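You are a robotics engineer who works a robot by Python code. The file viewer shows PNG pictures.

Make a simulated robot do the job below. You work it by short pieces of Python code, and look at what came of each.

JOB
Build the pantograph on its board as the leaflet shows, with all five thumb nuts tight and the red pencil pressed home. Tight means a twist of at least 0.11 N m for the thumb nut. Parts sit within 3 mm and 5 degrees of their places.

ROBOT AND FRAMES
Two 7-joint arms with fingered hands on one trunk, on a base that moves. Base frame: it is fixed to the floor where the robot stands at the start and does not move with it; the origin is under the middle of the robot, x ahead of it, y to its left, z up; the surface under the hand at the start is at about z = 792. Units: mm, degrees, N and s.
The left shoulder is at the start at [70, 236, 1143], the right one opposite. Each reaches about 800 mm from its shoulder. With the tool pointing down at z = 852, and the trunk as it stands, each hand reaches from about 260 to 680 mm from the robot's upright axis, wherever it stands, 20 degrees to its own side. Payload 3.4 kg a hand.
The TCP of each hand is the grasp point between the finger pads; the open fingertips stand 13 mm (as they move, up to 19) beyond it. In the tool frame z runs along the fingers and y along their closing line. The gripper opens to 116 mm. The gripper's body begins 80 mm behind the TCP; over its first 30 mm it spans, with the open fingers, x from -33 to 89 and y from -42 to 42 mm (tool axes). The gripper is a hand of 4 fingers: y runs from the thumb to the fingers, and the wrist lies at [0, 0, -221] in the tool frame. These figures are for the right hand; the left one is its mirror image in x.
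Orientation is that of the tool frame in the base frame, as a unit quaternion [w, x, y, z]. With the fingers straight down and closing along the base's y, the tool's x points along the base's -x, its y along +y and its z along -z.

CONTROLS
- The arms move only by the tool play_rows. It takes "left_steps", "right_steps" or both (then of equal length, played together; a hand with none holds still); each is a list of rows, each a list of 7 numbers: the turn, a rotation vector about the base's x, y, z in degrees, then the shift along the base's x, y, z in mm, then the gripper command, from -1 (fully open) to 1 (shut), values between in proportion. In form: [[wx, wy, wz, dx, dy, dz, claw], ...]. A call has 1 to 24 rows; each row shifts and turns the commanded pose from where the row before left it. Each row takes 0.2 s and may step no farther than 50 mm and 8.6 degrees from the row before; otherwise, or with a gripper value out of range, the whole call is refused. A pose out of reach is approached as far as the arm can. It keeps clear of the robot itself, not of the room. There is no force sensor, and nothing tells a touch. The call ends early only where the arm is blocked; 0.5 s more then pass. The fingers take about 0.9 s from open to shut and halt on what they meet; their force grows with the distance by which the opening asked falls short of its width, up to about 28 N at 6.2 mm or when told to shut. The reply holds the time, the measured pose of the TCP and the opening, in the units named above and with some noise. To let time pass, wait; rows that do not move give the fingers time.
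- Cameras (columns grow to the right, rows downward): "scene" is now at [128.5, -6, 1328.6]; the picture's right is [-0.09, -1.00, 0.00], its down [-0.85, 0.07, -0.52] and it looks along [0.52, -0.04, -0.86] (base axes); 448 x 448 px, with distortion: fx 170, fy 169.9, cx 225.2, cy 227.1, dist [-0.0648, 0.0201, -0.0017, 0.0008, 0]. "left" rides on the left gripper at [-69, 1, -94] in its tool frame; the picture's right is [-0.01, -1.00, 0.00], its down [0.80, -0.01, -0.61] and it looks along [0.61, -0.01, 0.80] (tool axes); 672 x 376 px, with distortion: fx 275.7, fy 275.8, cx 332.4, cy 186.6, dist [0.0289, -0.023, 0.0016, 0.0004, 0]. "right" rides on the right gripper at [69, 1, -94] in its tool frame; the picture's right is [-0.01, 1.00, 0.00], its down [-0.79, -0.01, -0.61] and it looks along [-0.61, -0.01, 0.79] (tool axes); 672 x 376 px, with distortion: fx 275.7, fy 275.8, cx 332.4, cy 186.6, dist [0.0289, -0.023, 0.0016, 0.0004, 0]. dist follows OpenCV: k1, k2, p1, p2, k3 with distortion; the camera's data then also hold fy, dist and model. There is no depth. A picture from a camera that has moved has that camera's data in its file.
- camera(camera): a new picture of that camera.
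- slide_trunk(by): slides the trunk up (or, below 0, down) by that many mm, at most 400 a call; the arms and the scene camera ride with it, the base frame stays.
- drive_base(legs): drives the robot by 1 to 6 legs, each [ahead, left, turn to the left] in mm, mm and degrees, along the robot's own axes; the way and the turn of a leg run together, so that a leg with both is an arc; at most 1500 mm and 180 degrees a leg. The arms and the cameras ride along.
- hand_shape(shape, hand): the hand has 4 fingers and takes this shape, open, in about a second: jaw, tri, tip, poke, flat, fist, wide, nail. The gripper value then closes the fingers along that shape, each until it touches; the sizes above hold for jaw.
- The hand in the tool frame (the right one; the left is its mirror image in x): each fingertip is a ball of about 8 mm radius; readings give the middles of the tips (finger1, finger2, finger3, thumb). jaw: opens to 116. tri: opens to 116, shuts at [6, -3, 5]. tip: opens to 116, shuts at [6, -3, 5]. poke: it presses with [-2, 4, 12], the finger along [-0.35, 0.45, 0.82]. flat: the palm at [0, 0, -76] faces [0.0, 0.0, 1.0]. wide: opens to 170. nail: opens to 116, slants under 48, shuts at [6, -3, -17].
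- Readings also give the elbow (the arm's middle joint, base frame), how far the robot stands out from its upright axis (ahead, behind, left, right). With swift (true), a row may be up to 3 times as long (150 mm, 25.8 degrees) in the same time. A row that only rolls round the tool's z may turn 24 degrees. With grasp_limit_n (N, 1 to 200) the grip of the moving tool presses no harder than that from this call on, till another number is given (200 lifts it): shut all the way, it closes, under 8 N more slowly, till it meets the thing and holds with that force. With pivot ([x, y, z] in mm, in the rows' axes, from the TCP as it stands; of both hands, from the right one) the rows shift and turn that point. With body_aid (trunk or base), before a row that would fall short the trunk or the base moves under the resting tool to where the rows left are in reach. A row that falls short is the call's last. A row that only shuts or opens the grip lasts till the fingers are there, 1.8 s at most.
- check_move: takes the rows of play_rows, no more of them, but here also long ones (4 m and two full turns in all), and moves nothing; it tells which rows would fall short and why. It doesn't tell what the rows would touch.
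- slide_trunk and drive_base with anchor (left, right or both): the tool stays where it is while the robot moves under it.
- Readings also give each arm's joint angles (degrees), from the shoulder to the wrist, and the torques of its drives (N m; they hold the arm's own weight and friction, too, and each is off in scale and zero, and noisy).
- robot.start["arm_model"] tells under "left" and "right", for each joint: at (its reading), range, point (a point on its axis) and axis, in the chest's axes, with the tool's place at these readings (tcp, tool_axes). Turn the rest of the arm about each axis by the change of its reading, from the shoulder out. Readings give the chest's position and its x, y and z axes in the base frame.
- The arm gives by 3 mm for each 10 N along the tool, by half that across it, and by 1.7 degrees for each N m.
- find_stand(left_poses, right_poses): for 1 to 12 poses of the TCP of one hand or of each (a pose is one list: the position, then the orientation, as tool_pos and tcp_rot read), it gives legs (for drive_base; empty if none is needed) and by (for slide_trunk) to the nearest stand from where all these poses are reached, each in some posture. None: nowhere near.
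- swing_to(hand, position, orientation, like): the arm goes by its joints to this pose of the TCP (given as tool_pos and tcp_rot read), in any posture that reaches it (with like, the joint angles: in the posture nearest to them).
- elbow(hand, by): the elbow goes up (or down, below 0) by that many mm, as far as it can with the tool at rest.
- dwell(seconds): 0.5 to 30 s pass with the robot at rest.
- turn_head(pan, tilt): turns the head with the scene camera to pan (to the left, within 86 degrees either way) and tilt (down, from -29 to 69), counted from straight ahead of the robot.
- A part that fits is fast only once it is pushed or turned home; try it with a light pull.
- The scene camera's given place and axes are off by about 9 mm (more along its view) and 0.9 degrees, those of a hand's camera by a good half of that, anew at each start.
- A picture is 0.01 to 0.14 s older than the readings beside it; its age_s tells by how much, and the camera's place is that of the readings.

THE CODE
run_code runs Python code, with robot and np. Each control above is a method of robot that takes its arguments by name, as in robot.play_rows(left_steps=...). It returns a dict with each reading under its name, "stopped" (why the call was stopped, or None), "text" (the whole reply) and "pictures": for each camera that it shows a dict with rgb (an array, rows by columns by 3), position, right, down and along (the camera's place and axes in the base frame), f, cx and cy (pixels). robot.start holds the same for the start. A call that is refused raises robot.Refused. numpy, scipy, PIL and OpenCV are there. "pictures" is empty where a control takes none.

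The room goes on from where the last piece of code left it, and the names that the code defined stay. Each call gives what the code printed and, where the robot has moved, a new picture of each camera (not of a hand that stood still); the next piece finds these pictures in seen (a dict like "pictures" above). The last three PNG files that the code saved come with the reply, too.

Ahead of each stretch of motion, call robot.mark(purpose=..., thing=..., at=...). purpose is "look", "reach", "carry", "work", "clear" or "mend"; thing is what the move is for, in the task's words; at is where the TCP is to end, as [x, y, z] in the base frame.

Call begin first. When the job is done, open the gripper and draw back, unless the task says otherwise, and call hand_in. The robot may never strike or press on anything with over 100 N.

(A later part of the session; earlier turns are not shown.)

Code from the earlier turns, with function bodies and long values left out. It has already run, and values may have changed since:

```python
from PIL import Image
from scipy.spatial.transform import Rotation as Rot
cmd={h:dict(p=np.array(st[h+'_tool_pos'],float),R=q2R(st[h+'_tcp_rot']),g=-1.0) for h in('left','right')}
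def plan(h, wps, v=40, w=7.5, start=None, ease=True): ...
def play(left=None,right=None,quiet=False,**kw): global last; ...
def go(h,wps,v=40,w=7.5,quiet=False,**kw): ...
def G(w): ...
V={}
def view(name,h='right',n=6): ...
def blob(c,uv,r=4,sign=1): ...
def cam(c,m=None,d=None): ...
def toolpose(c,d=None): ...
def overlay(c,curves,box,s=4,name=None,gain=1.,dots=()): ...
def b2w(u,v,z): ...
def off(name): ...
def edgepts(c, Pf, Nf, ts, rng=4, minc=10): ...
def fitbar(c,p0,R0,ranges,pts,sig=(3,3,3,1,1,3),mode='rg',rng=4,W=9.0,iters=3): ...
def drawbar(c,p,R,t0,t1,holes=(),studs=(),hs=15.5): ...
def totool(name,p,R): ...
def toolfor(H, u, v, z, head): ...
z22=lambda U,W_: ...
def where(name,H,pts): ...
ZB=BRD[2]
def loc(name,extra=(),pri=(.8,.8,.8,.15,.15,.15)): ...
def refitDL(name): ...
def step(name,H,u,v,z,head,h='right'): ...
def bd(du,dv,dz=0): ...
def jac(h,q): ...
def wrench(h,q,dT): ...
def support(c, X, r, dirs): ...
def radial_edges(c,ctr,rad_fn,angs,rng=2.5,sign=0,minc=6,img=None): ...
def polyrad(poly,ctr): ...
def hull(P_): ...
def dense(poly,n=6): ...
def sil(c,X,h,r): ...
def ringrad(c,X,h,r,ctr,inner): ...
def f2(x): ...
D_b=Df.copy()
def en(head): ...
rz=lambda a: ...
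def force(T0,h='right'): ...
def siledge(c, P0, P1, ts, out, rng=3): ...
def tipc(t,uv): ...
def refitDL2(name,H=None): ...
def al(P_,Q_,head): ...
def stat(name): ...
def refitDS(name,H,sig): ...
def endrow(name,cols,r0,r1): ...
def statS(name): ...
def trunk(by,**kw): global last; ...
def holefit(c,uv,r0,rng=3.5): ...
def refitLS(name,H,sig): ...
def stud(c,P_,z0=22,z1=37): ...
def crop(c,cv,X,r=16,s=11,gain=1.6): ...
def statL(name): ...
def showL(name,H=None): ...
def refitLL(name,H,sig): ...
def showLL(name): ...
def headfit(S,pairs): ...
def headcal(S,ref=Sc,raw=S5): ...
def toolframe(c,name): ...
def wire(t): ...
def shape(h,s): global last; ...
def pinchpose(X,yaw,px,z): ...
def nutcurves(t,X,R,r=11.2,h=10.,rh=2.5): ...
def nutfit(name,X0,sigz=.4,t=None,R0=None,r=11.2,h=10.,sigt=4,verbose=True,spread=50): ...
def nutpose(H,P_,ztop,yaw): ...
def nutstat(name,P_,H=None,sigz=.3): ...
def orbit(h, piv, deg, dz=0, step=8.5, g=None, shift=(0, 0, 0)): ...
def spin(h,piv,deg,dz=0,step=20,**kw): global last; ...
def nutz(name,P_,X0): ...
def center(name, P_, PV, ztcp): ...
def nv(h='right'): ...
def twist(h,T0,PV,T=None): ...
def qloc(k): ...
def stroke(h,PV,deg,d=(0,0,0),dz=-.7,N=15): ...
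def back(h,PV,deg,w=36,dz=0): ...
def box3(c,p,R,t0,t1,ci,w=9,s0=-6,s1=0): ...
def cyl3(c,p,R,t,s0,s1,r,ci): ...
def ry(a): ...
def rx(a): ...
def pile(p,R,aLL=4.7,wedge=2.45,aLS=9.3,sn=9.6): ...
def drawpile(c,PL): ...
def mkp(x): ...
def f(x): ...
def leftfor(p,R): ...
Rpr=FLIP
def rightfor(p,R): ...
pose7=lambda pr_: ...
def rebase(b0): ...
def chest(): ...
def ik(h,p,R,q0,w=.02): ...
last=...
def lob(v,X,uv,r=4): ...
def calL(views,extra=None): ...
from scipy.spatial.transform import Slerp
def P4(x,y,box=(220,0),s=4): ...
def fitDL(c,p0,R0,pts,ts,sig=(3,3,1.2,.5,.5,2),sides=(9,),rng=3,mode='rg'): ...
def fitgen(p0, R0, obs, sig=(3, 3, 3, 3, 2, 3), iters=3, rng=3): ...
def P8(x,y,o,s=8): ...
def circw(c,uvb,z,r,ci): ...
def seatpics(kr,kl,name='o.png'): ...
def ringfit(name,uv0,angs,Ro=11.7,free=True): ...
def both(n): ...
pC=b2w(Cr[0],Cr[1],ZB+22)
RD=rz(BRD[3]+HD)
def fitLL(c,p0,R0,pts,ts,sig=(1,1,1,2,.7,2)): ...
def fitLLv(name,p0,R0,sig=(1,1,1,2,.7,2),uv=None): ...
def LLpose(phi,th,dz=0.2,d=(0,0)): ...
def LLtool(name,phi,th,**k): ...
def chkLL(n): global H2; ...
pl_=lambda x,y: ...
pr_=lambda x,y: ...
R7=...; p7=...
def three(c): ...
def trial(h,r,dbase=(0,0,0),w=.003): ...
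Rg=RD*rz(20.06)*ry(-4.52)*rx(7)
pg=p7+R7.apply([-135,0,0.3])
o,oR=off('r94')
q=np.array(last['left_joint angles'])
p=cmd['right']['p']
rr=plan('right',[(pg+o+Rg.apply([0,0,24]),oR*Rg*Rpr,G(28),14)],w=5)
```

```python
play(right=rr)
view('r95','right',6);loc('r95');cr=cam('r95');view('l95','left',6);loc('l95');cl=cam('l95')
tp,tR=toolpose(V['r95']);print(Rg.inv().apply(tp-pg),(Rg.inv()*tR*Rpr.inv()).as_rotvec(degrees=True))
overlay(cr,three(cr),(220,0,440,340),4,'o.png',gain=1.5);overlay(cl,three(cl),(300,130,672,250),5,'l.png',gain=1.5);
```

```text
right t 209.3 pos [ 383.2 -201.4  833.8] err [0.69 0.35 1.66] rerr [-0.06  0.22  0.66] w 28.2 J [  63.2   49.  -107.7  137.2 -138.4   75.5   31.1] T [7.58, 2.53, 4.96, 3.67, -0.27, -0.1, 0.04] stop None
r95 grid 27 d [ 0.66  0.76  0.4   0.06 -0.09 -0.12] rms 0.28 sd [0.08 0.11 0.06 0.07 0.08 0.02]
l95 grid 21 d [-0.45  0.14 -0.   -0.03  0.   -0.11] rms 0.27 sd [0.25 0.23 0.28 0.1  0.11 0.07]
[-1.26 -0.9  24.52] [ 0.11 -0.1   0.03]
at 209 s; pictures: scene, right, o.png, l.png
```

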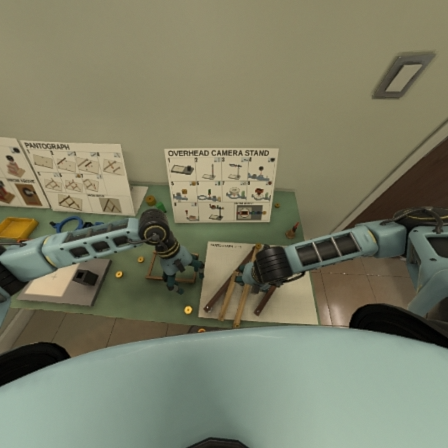

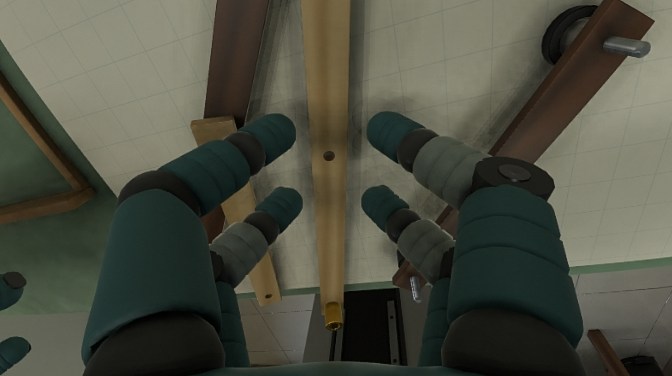

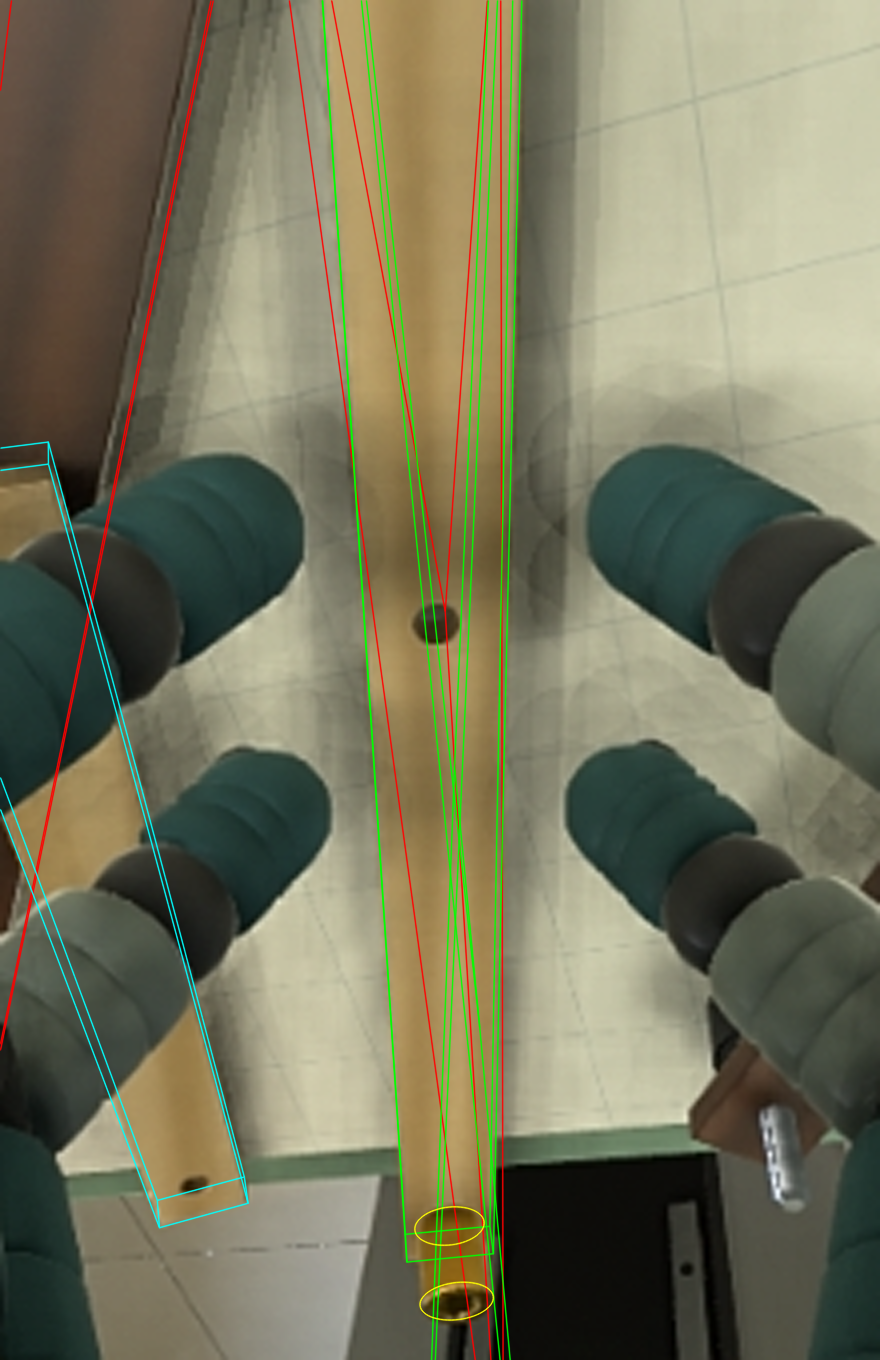

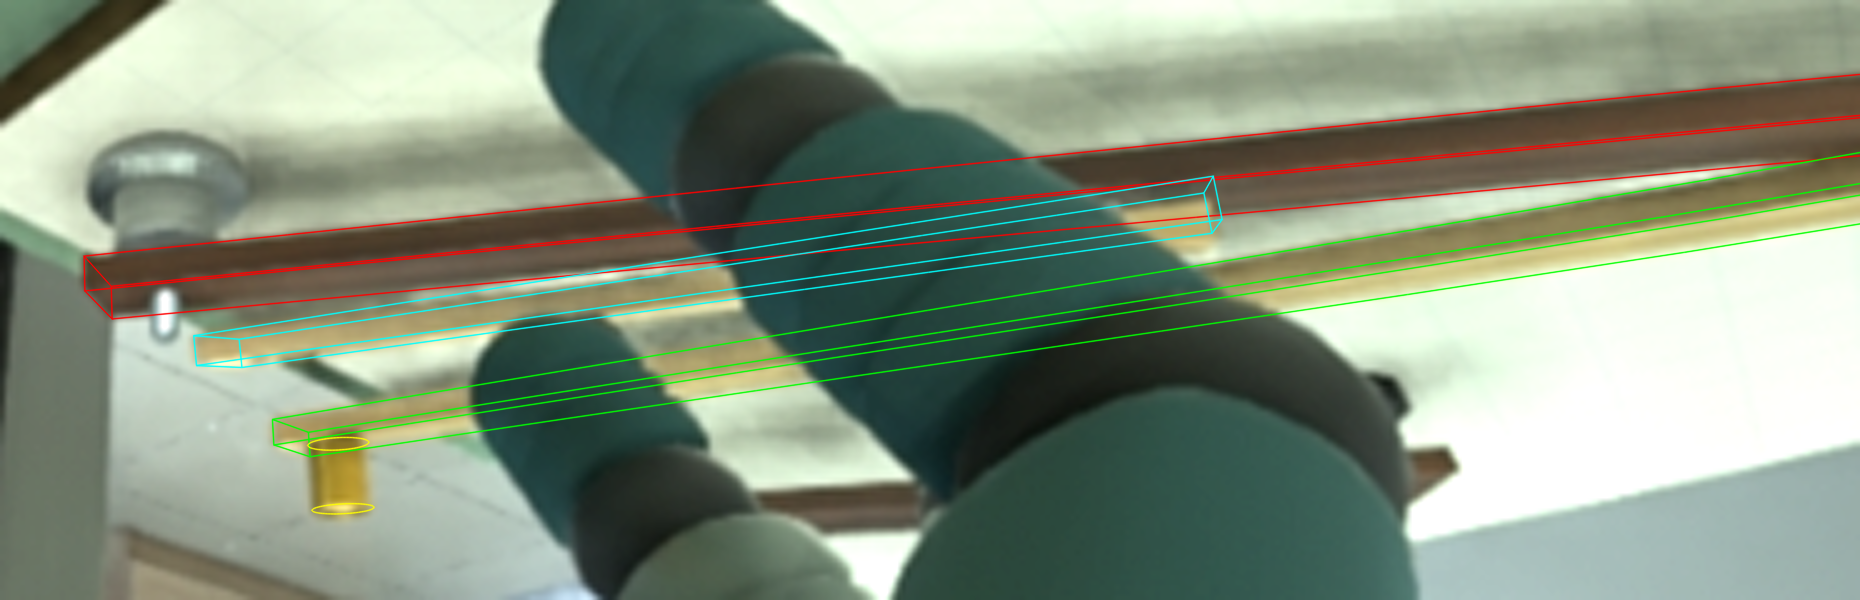

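```python
hD=blob(cr,P8(436,624,(220,0),4),6)
cr94=cam('r94');cl94=cam('l94')
p7,R7=fitgen(p7,R7,[(cr,[([-140,0,0],hD,.25),([-280,0,15],P8(456,1301,(220,0),4),.7)],[(8.94,0,np.arange(-265,-80,6.),.6),(-8.94,0,np.arange(-265,-80,6.),.6)]),
 (cr94,[([-280,0,15],pr_(1152,1127),.7)],[(-8.94,0,np.r_[np.arange(-70,-36,3.),np.arange(-270,-215,8.)],.6)]),
 (cl,[],[(8.94,-6,np.arange(-135,-70,6.),.8)]),(cl94,[([-292,8.94,-6],pl_(541,738),.7),([-280,0,15],pl_(678,915),.7)],[])],sig=(1,1,1,3,1,1))
print('LL',RD.inv().apply(p7-pC),(RD.inv()*R7).as_euler('ZYX',degrees=True))
eu=(RD.inv()*R7).as_euler('ZYX',degrees=True)
Rg=RD*rz(eu[0])*ry(eu[1])*rx(7);pg=p7+R7.apply([-135,0,0.2]);print(pg[2]-ZB,[(pg+Rg.apply([x,y,-4.3]))[2]-8-ZB for x in(19,-19) for y in(21,-21)])
o,oR=off('r95');T0=np.array(last['right_joint torques'])
go('right',[(pg+o+Rg.apply([0,0,8]),oR*Rg*Rpr,G(27),8),(pg+o+Rg.apply([0,0,2]),None,None,3)])
view('r96','right',6);loc('r96');tp,tR=toolpose(V['r96']);print(Rg.inv().apply(tp-pg),(Rg.inv()*tR*Rpr.inv()).as_rotvec(degrees=True));force(T0,'right')
cr=cam('r96');overlay(cr,box3(cr,p7,R7,-292,-70,4)+cyl3(cr,p7,R7,-140,0,0,3.15,4),(220,0,440,360),4,'o.png',gain=1.5);
```

```text
pt [-140, 0, 0] [-0.05 -0.03]
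 pt [-280, 0, 15] [-0.06  0.28]
 pt [-280, 0, 15] [-0.35  0.07]
 pt [-292, 8.94, -6] [-0.26 -0.15]
 pt [-280, 0, 15] [ 0.07 -0.02]
 edge [-265.      8.94    0.  ] 30 0.15 0.48
 edge [-265.     -8.94    0.  ] 31 -0.08 0.29
 edge [-70.    -8.94   0.  ] 18 0.03 0.24
 edge [-117.      8.94   -6.  ] 8 0.08 0.07
x [-0.14  0.02 -0.16 -0.06  0.06 -0.03] sd [0.16 0.11 0.33 0.97 0.11 0.05]
LL [-0.07 -6.35  6.52] [20.03 -4.45 11.67]
18.232942842754255 [np.float64(10.00485135696431), np.float64(4.901795267811394), np.float64(7.053969297924709), np.float64(1.9509132087716807)]
right t 210.6 pos [ 388.7 -196.8  811.7] err [2.05 2.81 1.75] rerr [-0.01  0.14  0.6 ] w 27.7 J [  61.1   47.  -108.5  132.8 -140.3   73.2   30.5] T [7.33, 1.69, 5.09, 3.32, -0.29, -0.03, 0.12] stop None
r96 grid 22 d [ 0.29  0.37  0.07 -0.02 -0.1  -0.03] rms 0.32 sd [0.06 0.08 0.06 0.07 0.07 0.02]
[0.2  1.63 1.87] [ 0.02 -0.09  0.12]
Traceback (most recent call last):
  File "code137", line 11, in <module>
    view('r96','right',6);loc('r96');tp,tR=toolpose(V['r96']);print(Rg.inv().apply(tp-pg),(Rg.inv()*tR*Rpr.inv()).as_rotvec(degrees=True));force(T0,'right')
                                                                                                                                           ~~~~~^^^^^^^^^^^^
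  File "code30", line 9, in force
    w=wrench(h,last[h+'_joint angles'],np.array(last[h+'_joint torques'])-T0);print('F along,lat,z',round(w[:3]@e,1),round(w[:3]@n,1),round(w[2],1),'M',w[3:]);return w
                                                                                                          ~~~~~^~
ValueError: matmul: Input operand 1 does not have enough dimensions (has 0, gufunc core with signature (n?,k),(k,m?)->(n?,m?) requires 1)
at 211 s; pictures: scene, right
```

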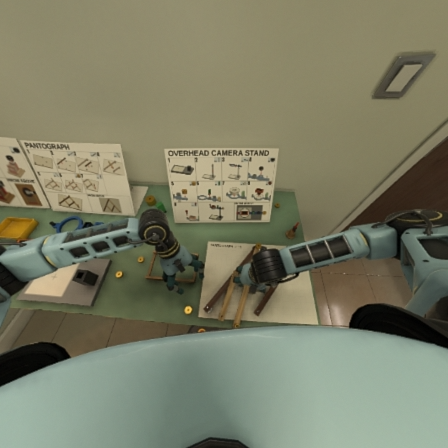

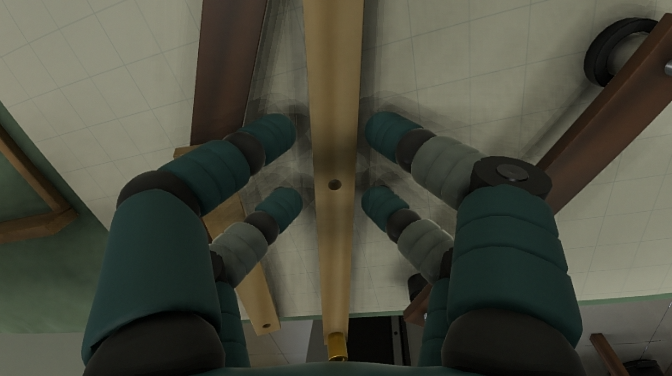

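```python
def force(T0,h='right',quiet=False):
    w=wrench(h,last[h+'_joint angles'],np.array(last[h+'_joint torques'])-T0)
    e_=cmd[h]['R'].apply([1,0,0]);e_[2]=0;e_/=np.linalg.norm(e_);n_=np.cross([0,0,1],e_)
    if not quiet: print('F toolx %.1f left %.1f z %.1f'%(w[:3]@e_,w[:3]@n_,w[2]),'M',w[3:])
    return w
p=cmd['right']['p']
go('right',[(p+Rg.apply([0,-1.4,-2.0]),None,None)],v=1.5)
view('r97','right',4);loc('r97');tp,tR=toolpose(V['r97']);print(Rg.inv().apply(tp-pg));force(T0,'right')
play(right=[[0,0,0,0,0,0,G(22)],[0,0,0,0,0,0,1.0]],grasp_limit_n=24)
view('r98','right',6);loc('r98');force(T0,'right');print(last['right_fingertips'])
cr=cam('r98');overlay(cr,box3(cr,p7,R7,-292,-70,4)+cyl3(cr,p7,R7,-140,0,0,3.15,4)+cyl3(cr,p7,R7,-280,0,15,7,2),(220,0,440,370),4,'o.png',gain=1.5);
view('l98','left',4);V['l98']['d']=V['l95']['d'];cl=cam('l98');overlay(cl,three(cl),(300,130,672,250),5,'l.png',gain=1.5);
```

```text
right t 211.3 pos [ 388.2 -199.3  810.2] err [1.87 1.42 2.4 ] rerr [0.08 0.   0.6 ] w 27.7 J [  60.9   47.4 -108.7  132.9 -140.6   72.9   30.3] T [7.16, 2.83, 4.57, 2.9, -0.26, -0.09, 0.01] stop None
r97 grid 23 d [ 0.4   0.24  0.19  0.03 -0.01 -0.04] rms 0.33 sd [0.06 0.08 0.06 0.06 0.07 0.03]
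[ 0.44 -0.41  0.89]
F toolx -0.9 left -0.2 z 2.9 M [-0.08 -0.14 -0.05]
right t 212.3 pos [ 387.6 -199.5  809.1] err [1.27 1.22 1.3 ] rerr [0.08 0.   0.6 ] w 22.4 J [  60.8   47.4 -108.7  132.7 -140.7   72.7   30.3] T [7.96, 2.76, 5.3, 3.68, -0.21, -0.06, 0.09] stop None
r98 grid 24 d [ 0.44  0.27  0.47  0.   -0.02 -0.02] rms 0.33 sd [0.06 0.08 0.06 0.06 0.07 0.02]
F toolx -1.0 left 0.3 z -1.5 M [-0.08 -0.26  0.02]
[[18.9, 13.5, 1.6], [-19.4, 14.3, 2.5], [-19.0, -13.3, 3.3], [18.4, -14.9, 2.3]]
at 212 s; pictures: scene, right, o.png, l.png
```

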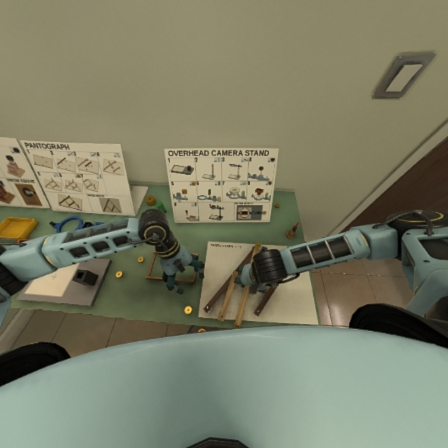

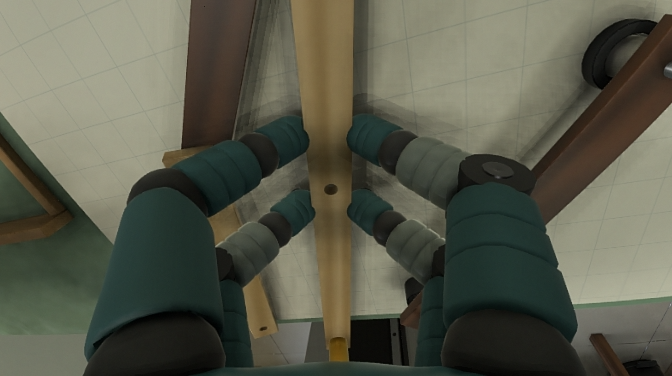

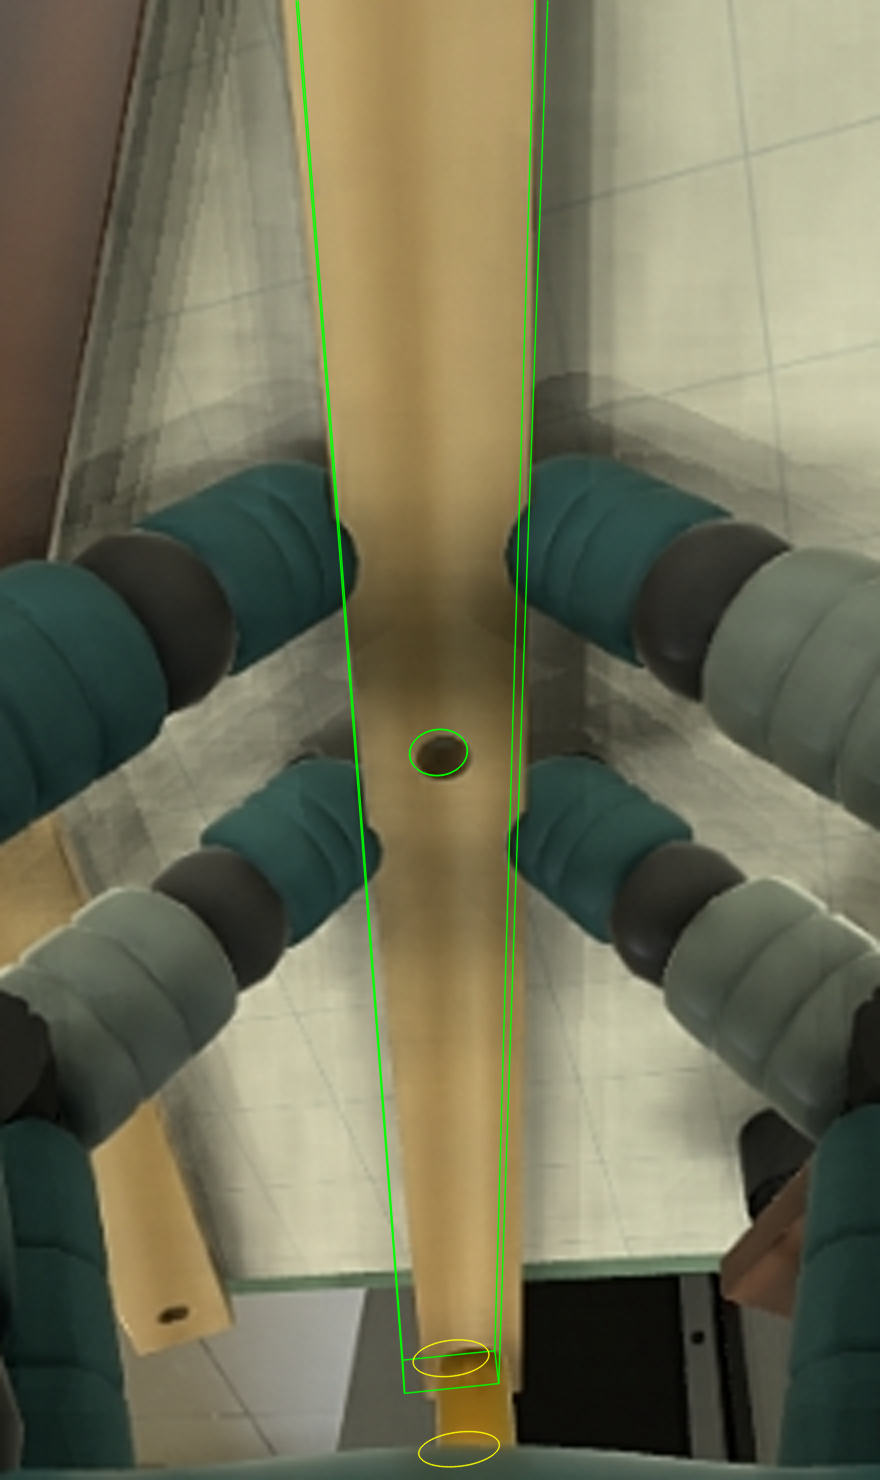

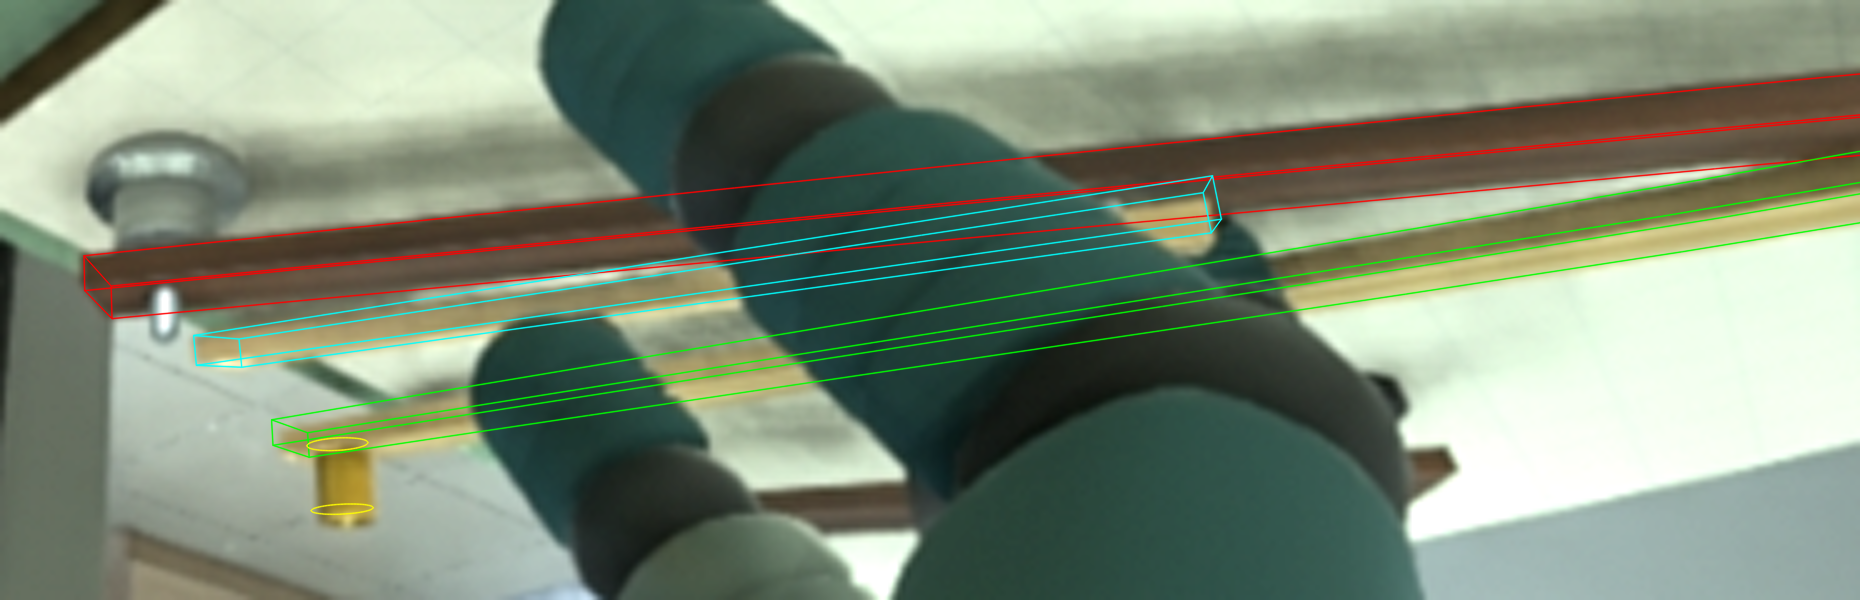

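```python
hD=blob(cr,P8(443,757,(220,0),4),7)
ts=np.r_[np.arange(-265,-175,6.),np.arange(-142,-128,3.),np.arange(-104,-72,4.)]
p9,R9=fitgen(p7+RD.apply([0,2.5,0]),R7*rz(1.1),[(cr,[([-140,0,0],hD,.25),([-292,8.94,0],P8(424,1400,(220,0),4),.7),([-292,-8.94,0],P8(521,1391,(220,0),4),.7)],[(8.94,0,ts,.6),(-8.94,0,ts,.6)]),
 (cl,[([-280,0,15],P8(346,519,(300,130),5),.7)],[(8.94,-6,np.arange(-110,-70,6.),.8)])],sig=(.5,3,1,3,1,2))
print('LL',RD.inv().apply(p9-pC),(RD.inv()*R9).as_euler('ZYX',degrees=True))
H2=totool('r98',p9,R9);print(H2[0],(H2[1]*Rpr).as_rotvec(degrees=True),'top under TCP',H2[0]+H2[1].apply([-135,0,0]))
a=overlay(V['r98'],[],(270,100,390,240),6,gain=1.5);b=overlay(V['r41'],[],(270,100,390,240),6,gain=1.5)
Image.fromarray(np.hstack([a,b])).save('o.png')
```

```text
pt [-140, 0, 0] [ 0.3  -0.05]
 pt [-292, 8.94, 0] [0.3  0.09]
 pt [-292, -8.94, 0] [-0.4   0.36]
 pt [-280, 0, 15] [ 0.61 -0.13]
 edge [-265.      8.94    0.  ] 28 0.01 0.17
 edge [-265.     -8.94    0.  ] 28 -0.05 0.16
 edge [-110.      8.94   -6.  ] 7 -0.04 0.29
x [-0.74  0.5   0.65 -1.56  0.35  0.16] sd [0.19 0.13 0.38 1.58 0.11 0.04]
LL [-0.95 -4.01  7.17] [21.34 -4.37 10.01]
[134.63  -2.98  -0.19] [ 3.07 -0.29 -1.17] top under TCP [-0.34 -0.21 -0.81]
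at 212 s; pictures: o.png
```

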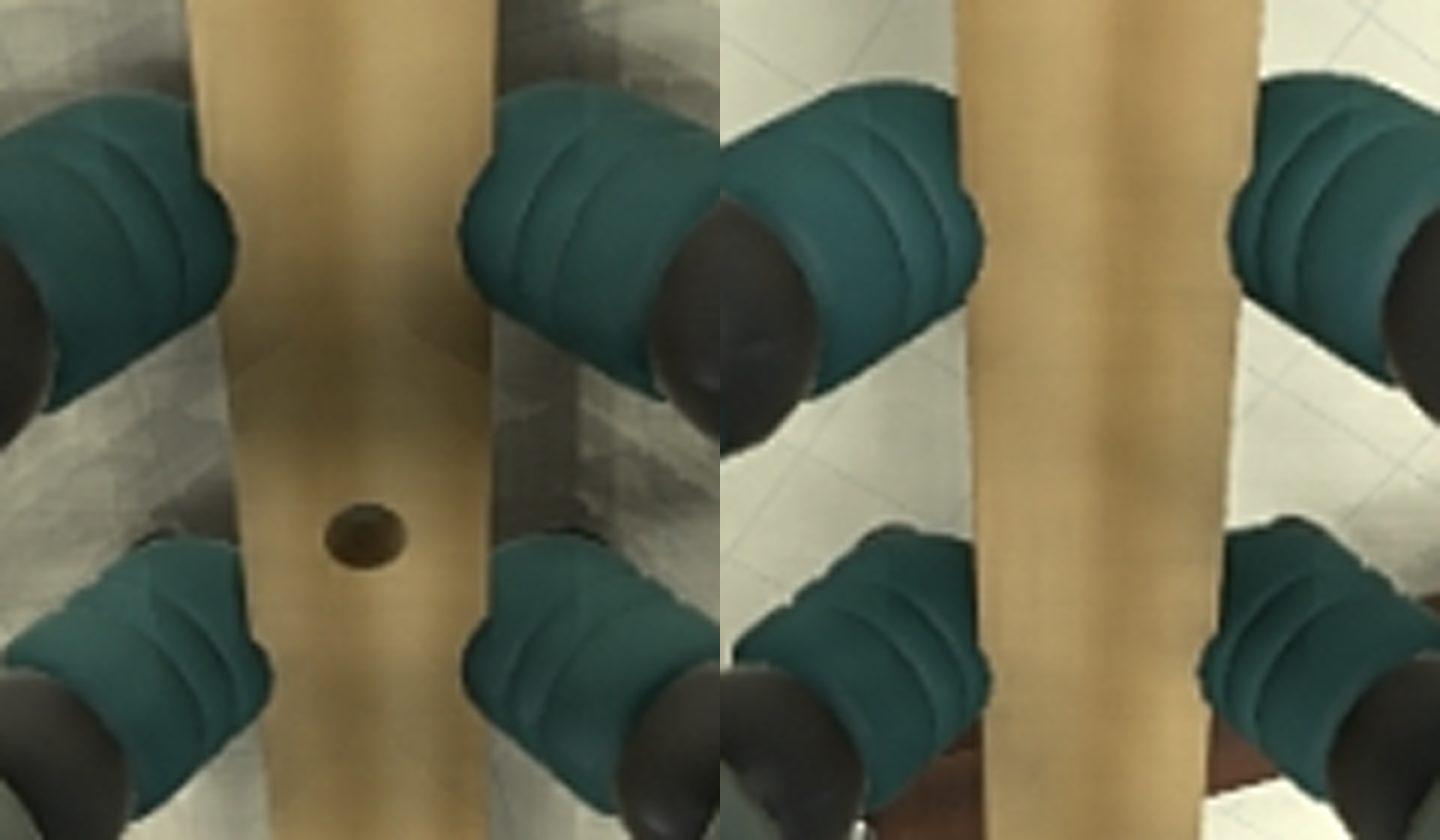

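```python
def tooltgt(name,H,p,R):
    Rt=R*H[1].inv();o,oR=off(name);return (p-Rt.apply(H[0])+o,oR*Rt,None)
pe,Re=LLpose(23,4.5,dz=0.4,d=(-0.3,0))
sl=Slerp([0,1],Rot.concatenate([R9,Re]))
w=[tooltgt('r98',H2,p9+(pe-p9)*f_,sl(f_)) for f_ in(.25,.5,.75,1)]
print([x[0].round(1) for x in w],cmd['right']['p'])
go('right',w[:2],v=3,w=2)
def chkLL(n,pic=True):
    global H2
    k='r%d'%n;view(k,'right',6);loc(k);force(T0,'right');print(last['right_fingertips'])
    tp,tR=toolpose(V[k]);pw,Rw=tp+tR.apply(H2[0]),tR*H2[1]
    print('held model: C hole',RD.inv().apply(pw-pC),(RD.inv()*Rw).as_euler('ZYX',degrees=True))
    cr=cam(k)
    cv=box3(cr,pw,Rw,-292,-70,4)+cyl3(cr,pw,Rw,-140,0,0,3.15,4)+box3(cr,pC,RD,-292,-60,0)+cyl3(cr,pC,RD,-140,16,16,2.5,2)
    overlay(cr,cv,(100,0,560,376),3,'o.png',gain=1.5)
    kl='l%d'%n;view(kl,'left',4);V[kl]['d']=V['l95']['d'];cl=cam(kl)
    overlay(cl,box3(cl,pC,RD,-292,-30,0)+box3(cl,pw,Rw,-292,-30,4),(300,130,672,270),5,'l.png',gain=1.5);return k,pw,Rw
k,pw,Rw=chkLL(99)
```

```text
[array([ 386.4, -201.3,  813. ]), array([ 386.7, -201.7,  818.2]), array([ 387.3, -202. ,  823.5]), array([ 388.1, -202.2,  828.8])] [ 386.33 -200.72  807.8 ]
right t 213.5 pos [ 389.  -201.2  819.2] err [2.33 0.52 0.98] rerr [-0.16  0.16  0.49] w 22.4 J [  63.5   45.  -105.9  130.1 -128.6   76.1   25.8] T [8.62, 1.37, 5.67, 2.86, -0.01, 0.1, 0.01] stop None
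r99 grid 27 d [ 0.24  0.8   0.6  -0.03 -0.06  0.03] rms 0.29 sd [0.06 0.09 0.05 0.05 0.07 0.02]
F toolx -1.9 left -7.3 z -0.5 M [ 1.52 -1.29 -0.03]
[[18.9, 13.5, 1.6], [-19.4, 14.3, 2.5], [-19.0, -13.3, 3.3], [18.4, -14.9, 2.3]]
held model: C hole [-0.37 -1.47  7.08] [22.33 -0.04  4.83]
at 214 s; pictures: scene, right, o.png, l.png
```

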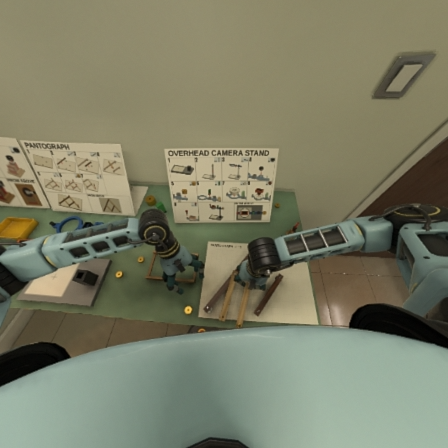

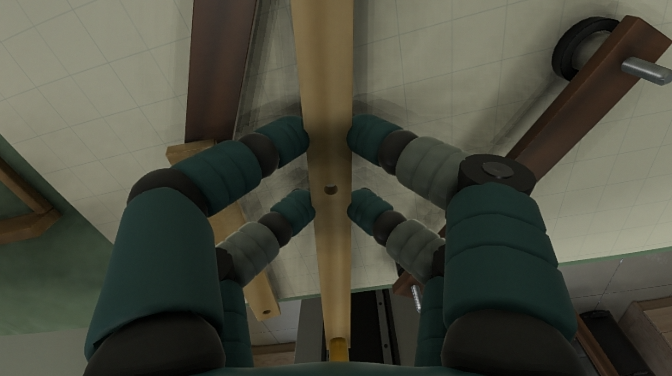

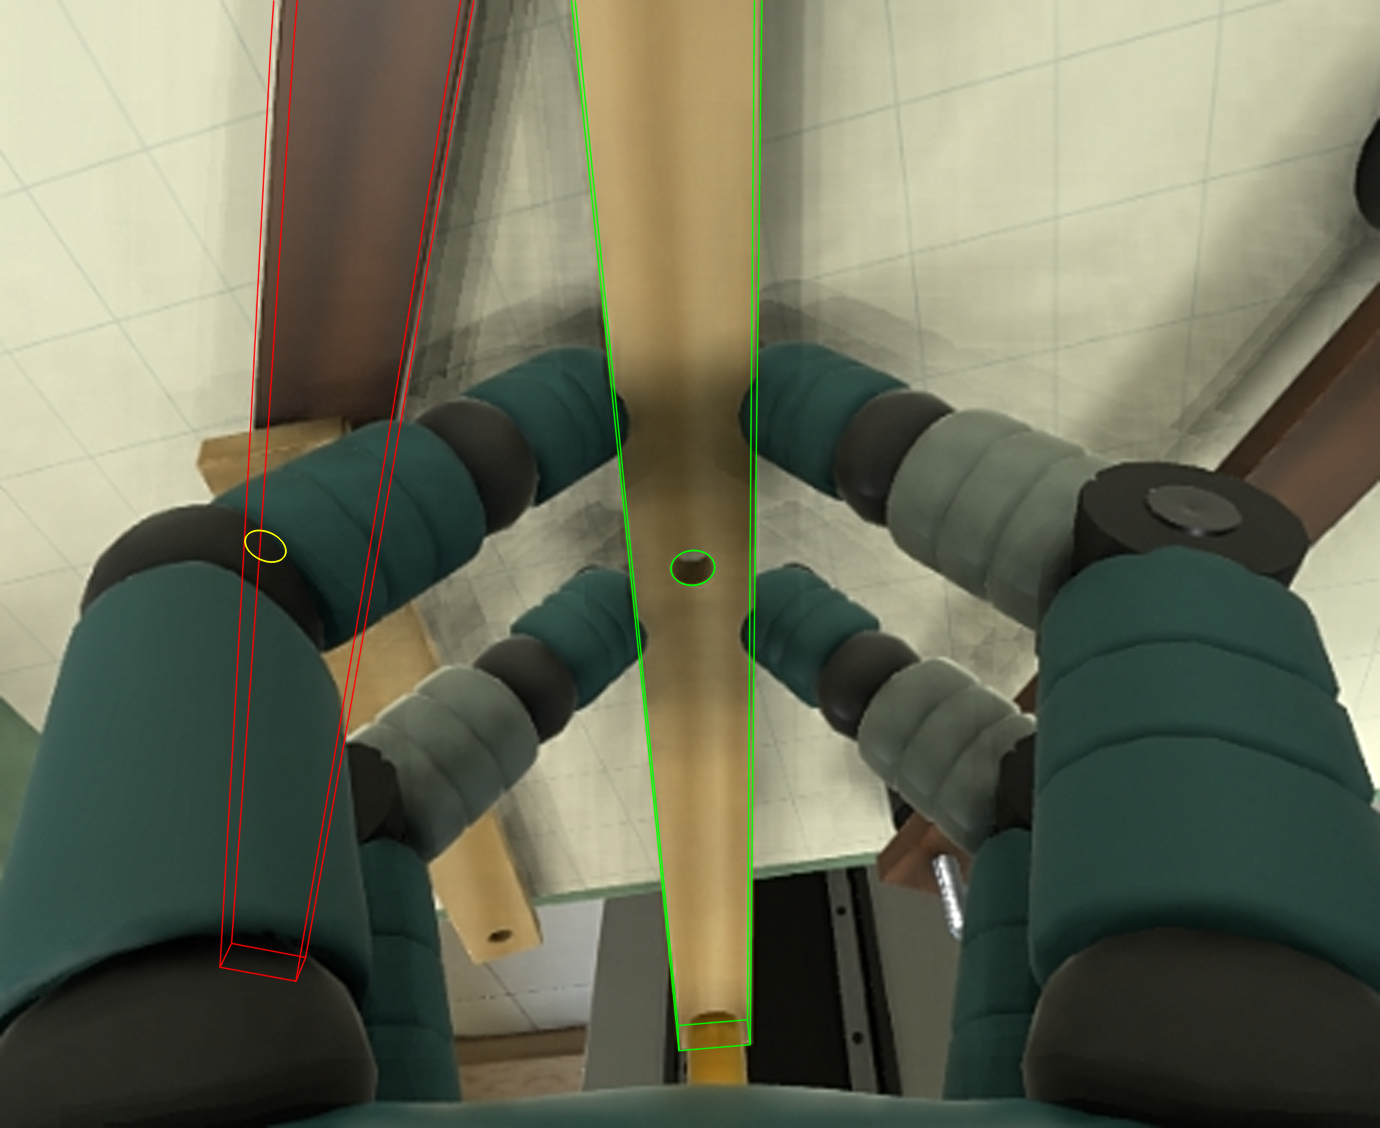

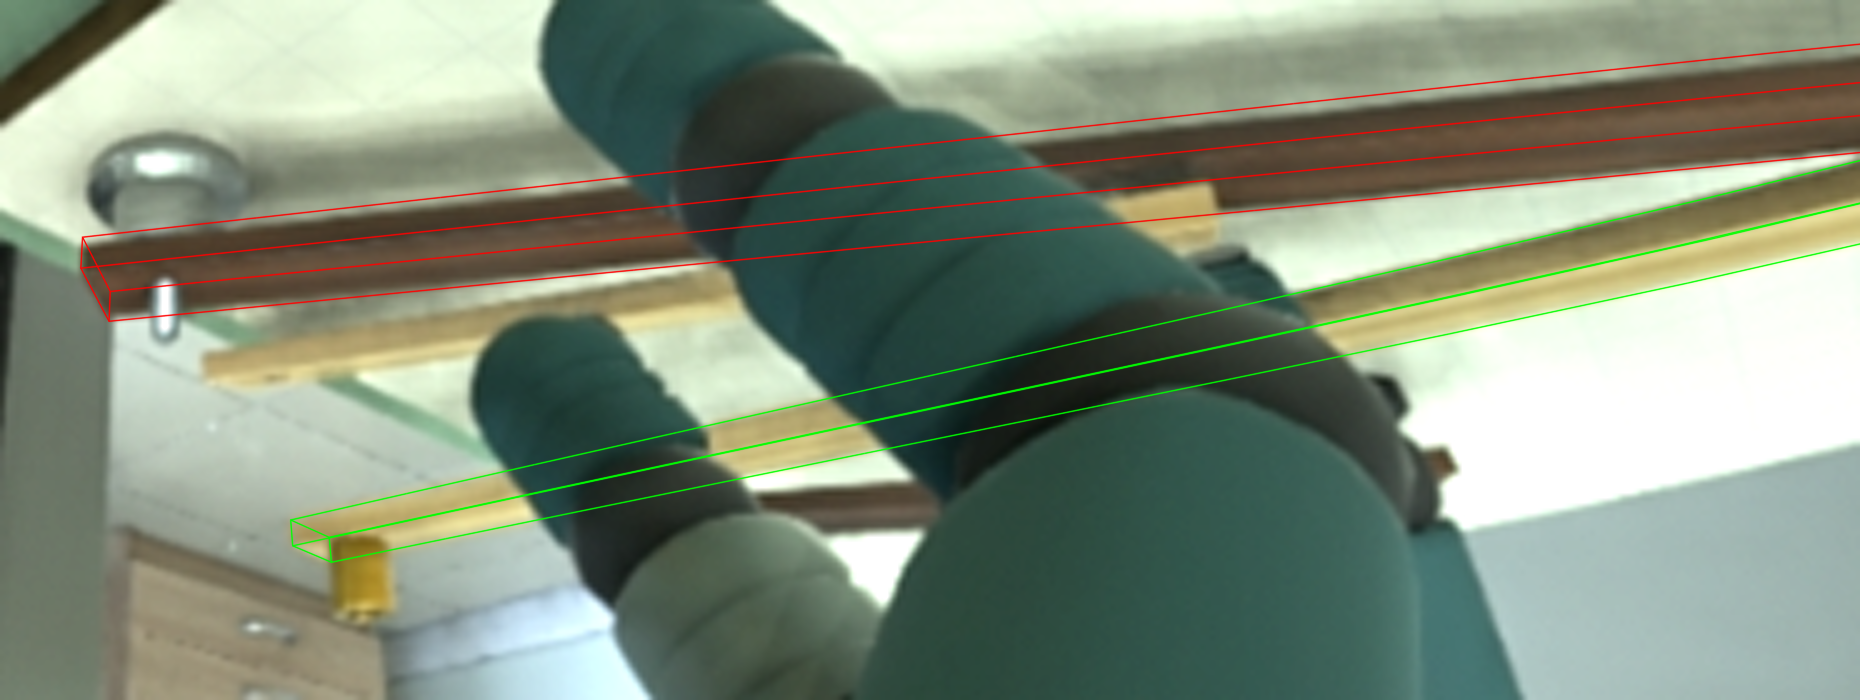

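```python
w=[tooltgt(k,H2,*LLpose(23.5,3.2,dz=.45,d=(-.2,-.4)))]+[tooltgt(k,H2,*LLpose(a,b,dz=.3,d=(-.2,0))) for a,b in[(26,5),(30,6),(34,6.3)]]
go('right',w,v=5,w=2.5)
k,pw,Rw=chkLL(100)
```

```text
right t 215.9 pos [ 383.7 -226.7  834.6] err [2.61 0.72 0.94] rerr [-0.1  -0.09  0.57] w 22.4 J [  68.4   47.8 -105.9  129.4 -116.    78.1    8.1] T [9.15, 1.55, 6.04, 2.92, 0.33, 0.24, 0.14] stop None
r100 grid 26 d [ 0.74  0.52  0.37  0.04 -0.01  0.  ] rms 0.29 sd [0.08 0.11 0.06 0.04 0.08 0.02]
F toolx -4.5 left -6.4 z -3.4 M [ 1.45 -1.79  0.  ]
[[18.9, 13.5, 1.6], [-19.4, 14.3, 2.5], [-19.0, -13.3, 3.3], [18.4, -14.9, 2.3]]
held model: C hole [1.34 0.46 8.06] [33.98  6.29  0.13]
at 216 s; pictures: scene, right, o.png, l.png
```

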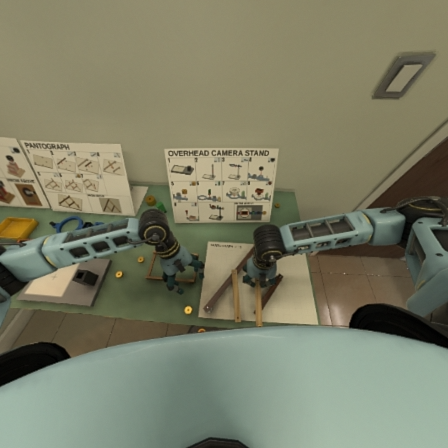

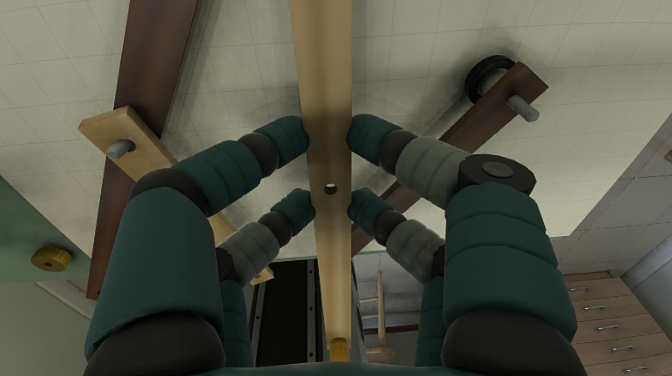

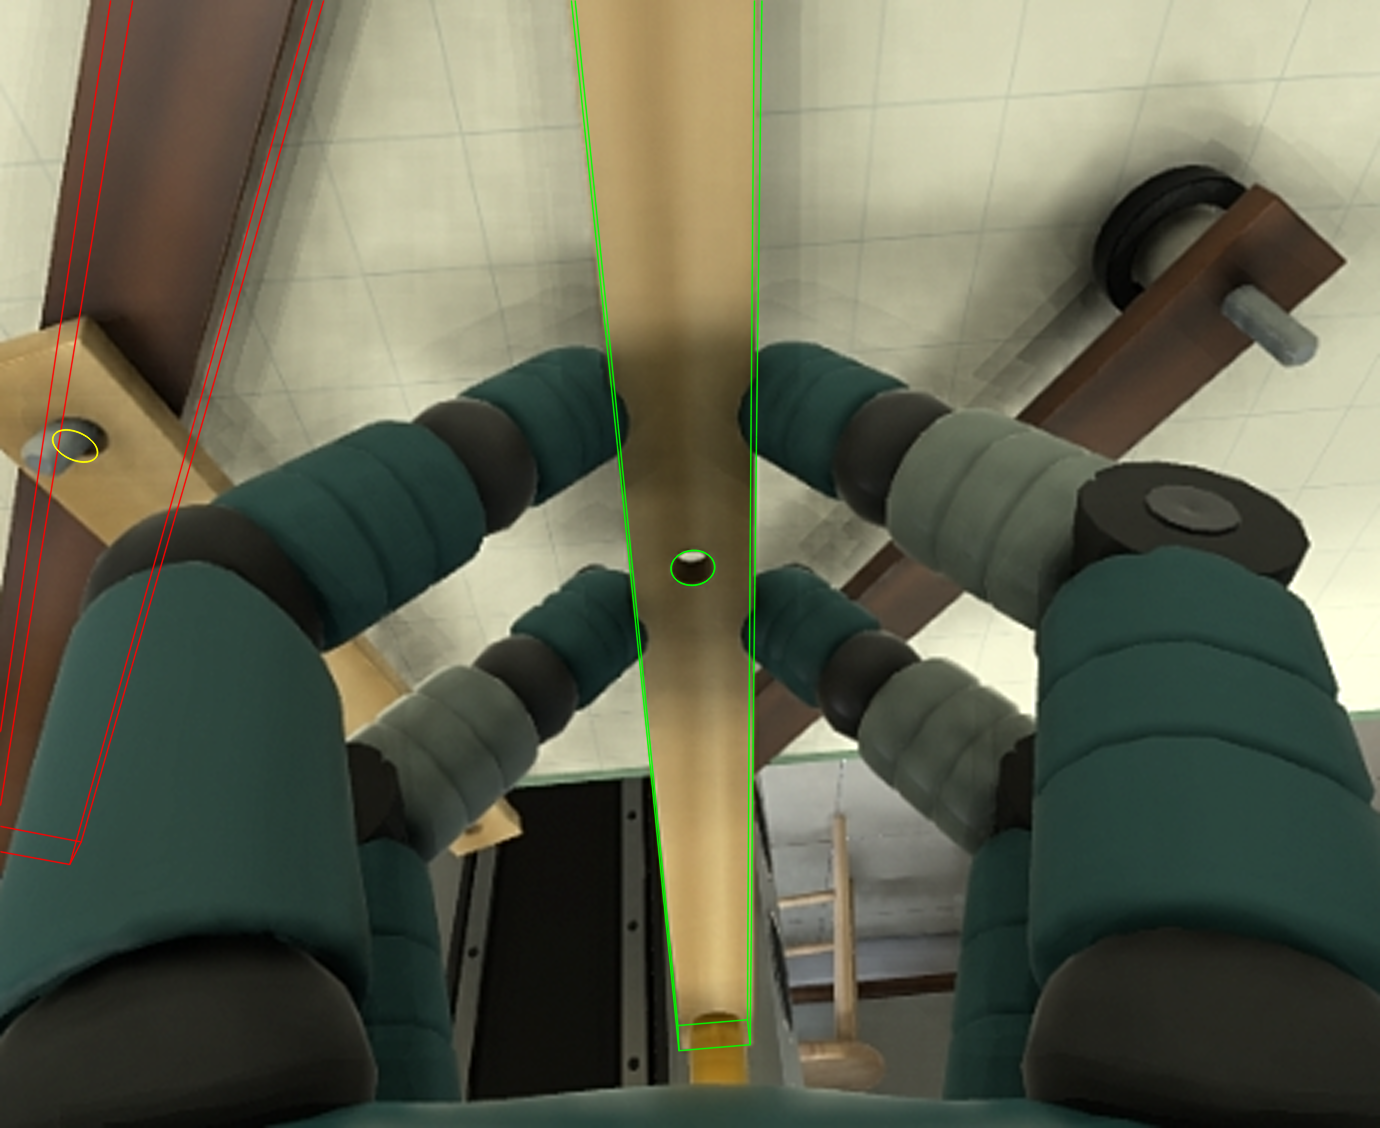

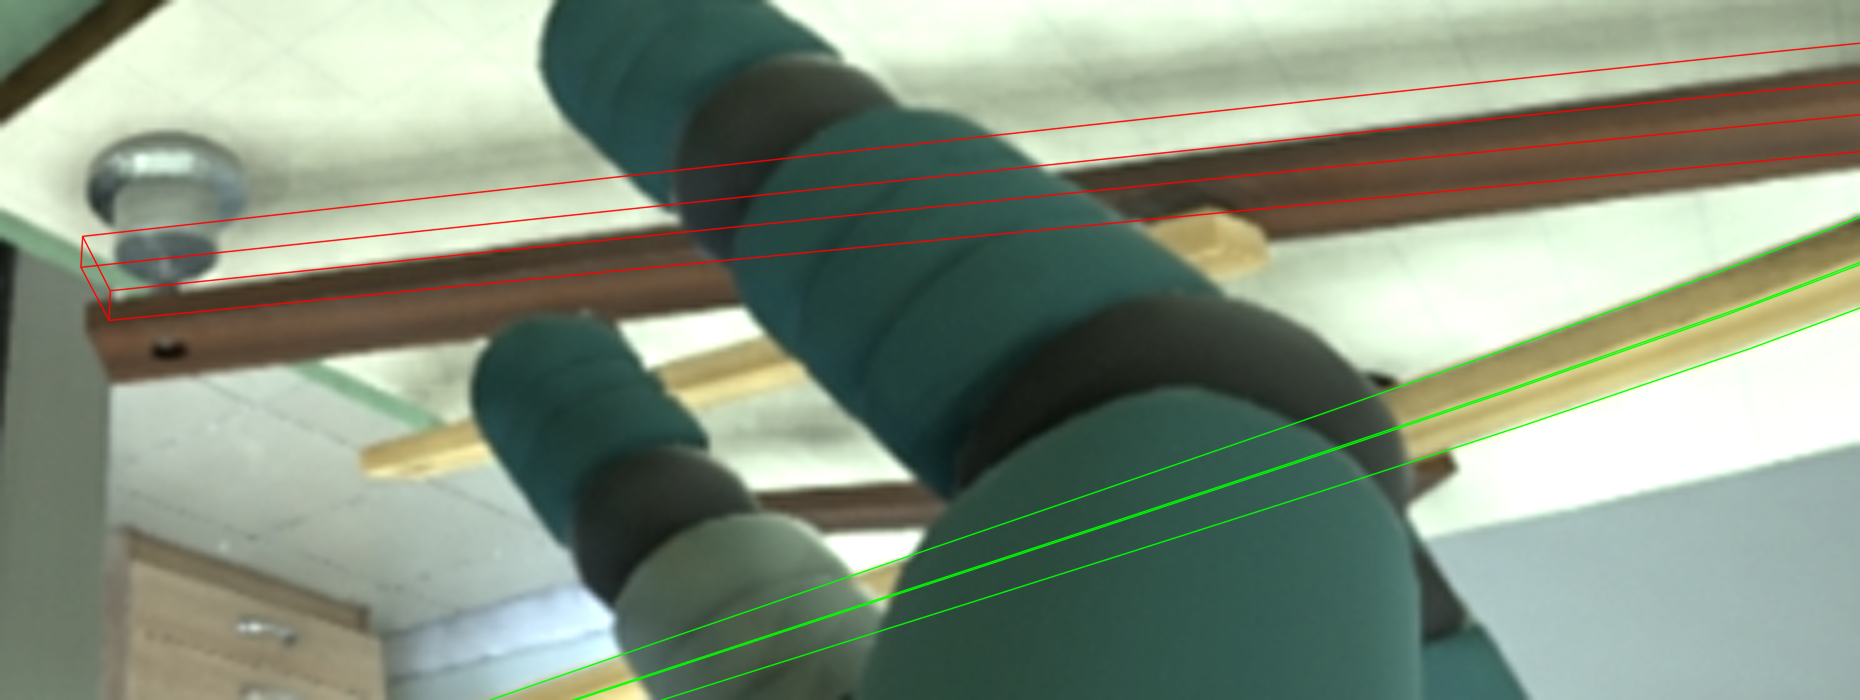

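```python
ex=(RD*rz(34)).apply([1,0,0])
go('right',[(cmd['right']['p']-1.5*ex,None,None)],v=.8)
k,pw,Rw=chkLL(101)
```

```text
right t 216.6 pos [ 383.  -227.4  836.3] err [ 3.38 -0.25  2.64] rerr [-0.1  -0.09  0.57] w 22.4 J [  68.4   47.8 -105.9  129.7 -116.1   78.3    8.4] T [7.22, 1.79, 4.82, 4.34, 1.07, 0.12, 0.16] stop None
r101 grid 24 d [ 1.09  1.08 -0.73  0.05  0.01 -0.08] rms 0.31 sd [0.08 0.11 0.07 0.04 0.09 0.02]
F toolx 0.3 left -2.7 z -3.5 M [ 0.74 -1.32  0.09]
[[18.9, 13.5, 1.6], [-19.4, 14.3, 2.5], [-19.0, -13.3, 3.3], [18.4, -14.9, 2.3]]
held model: C hole [0.82 0.3  8.65] [33.92  6.24  0.11]
at 217 s; pictures: scene, o.png, l.png
```

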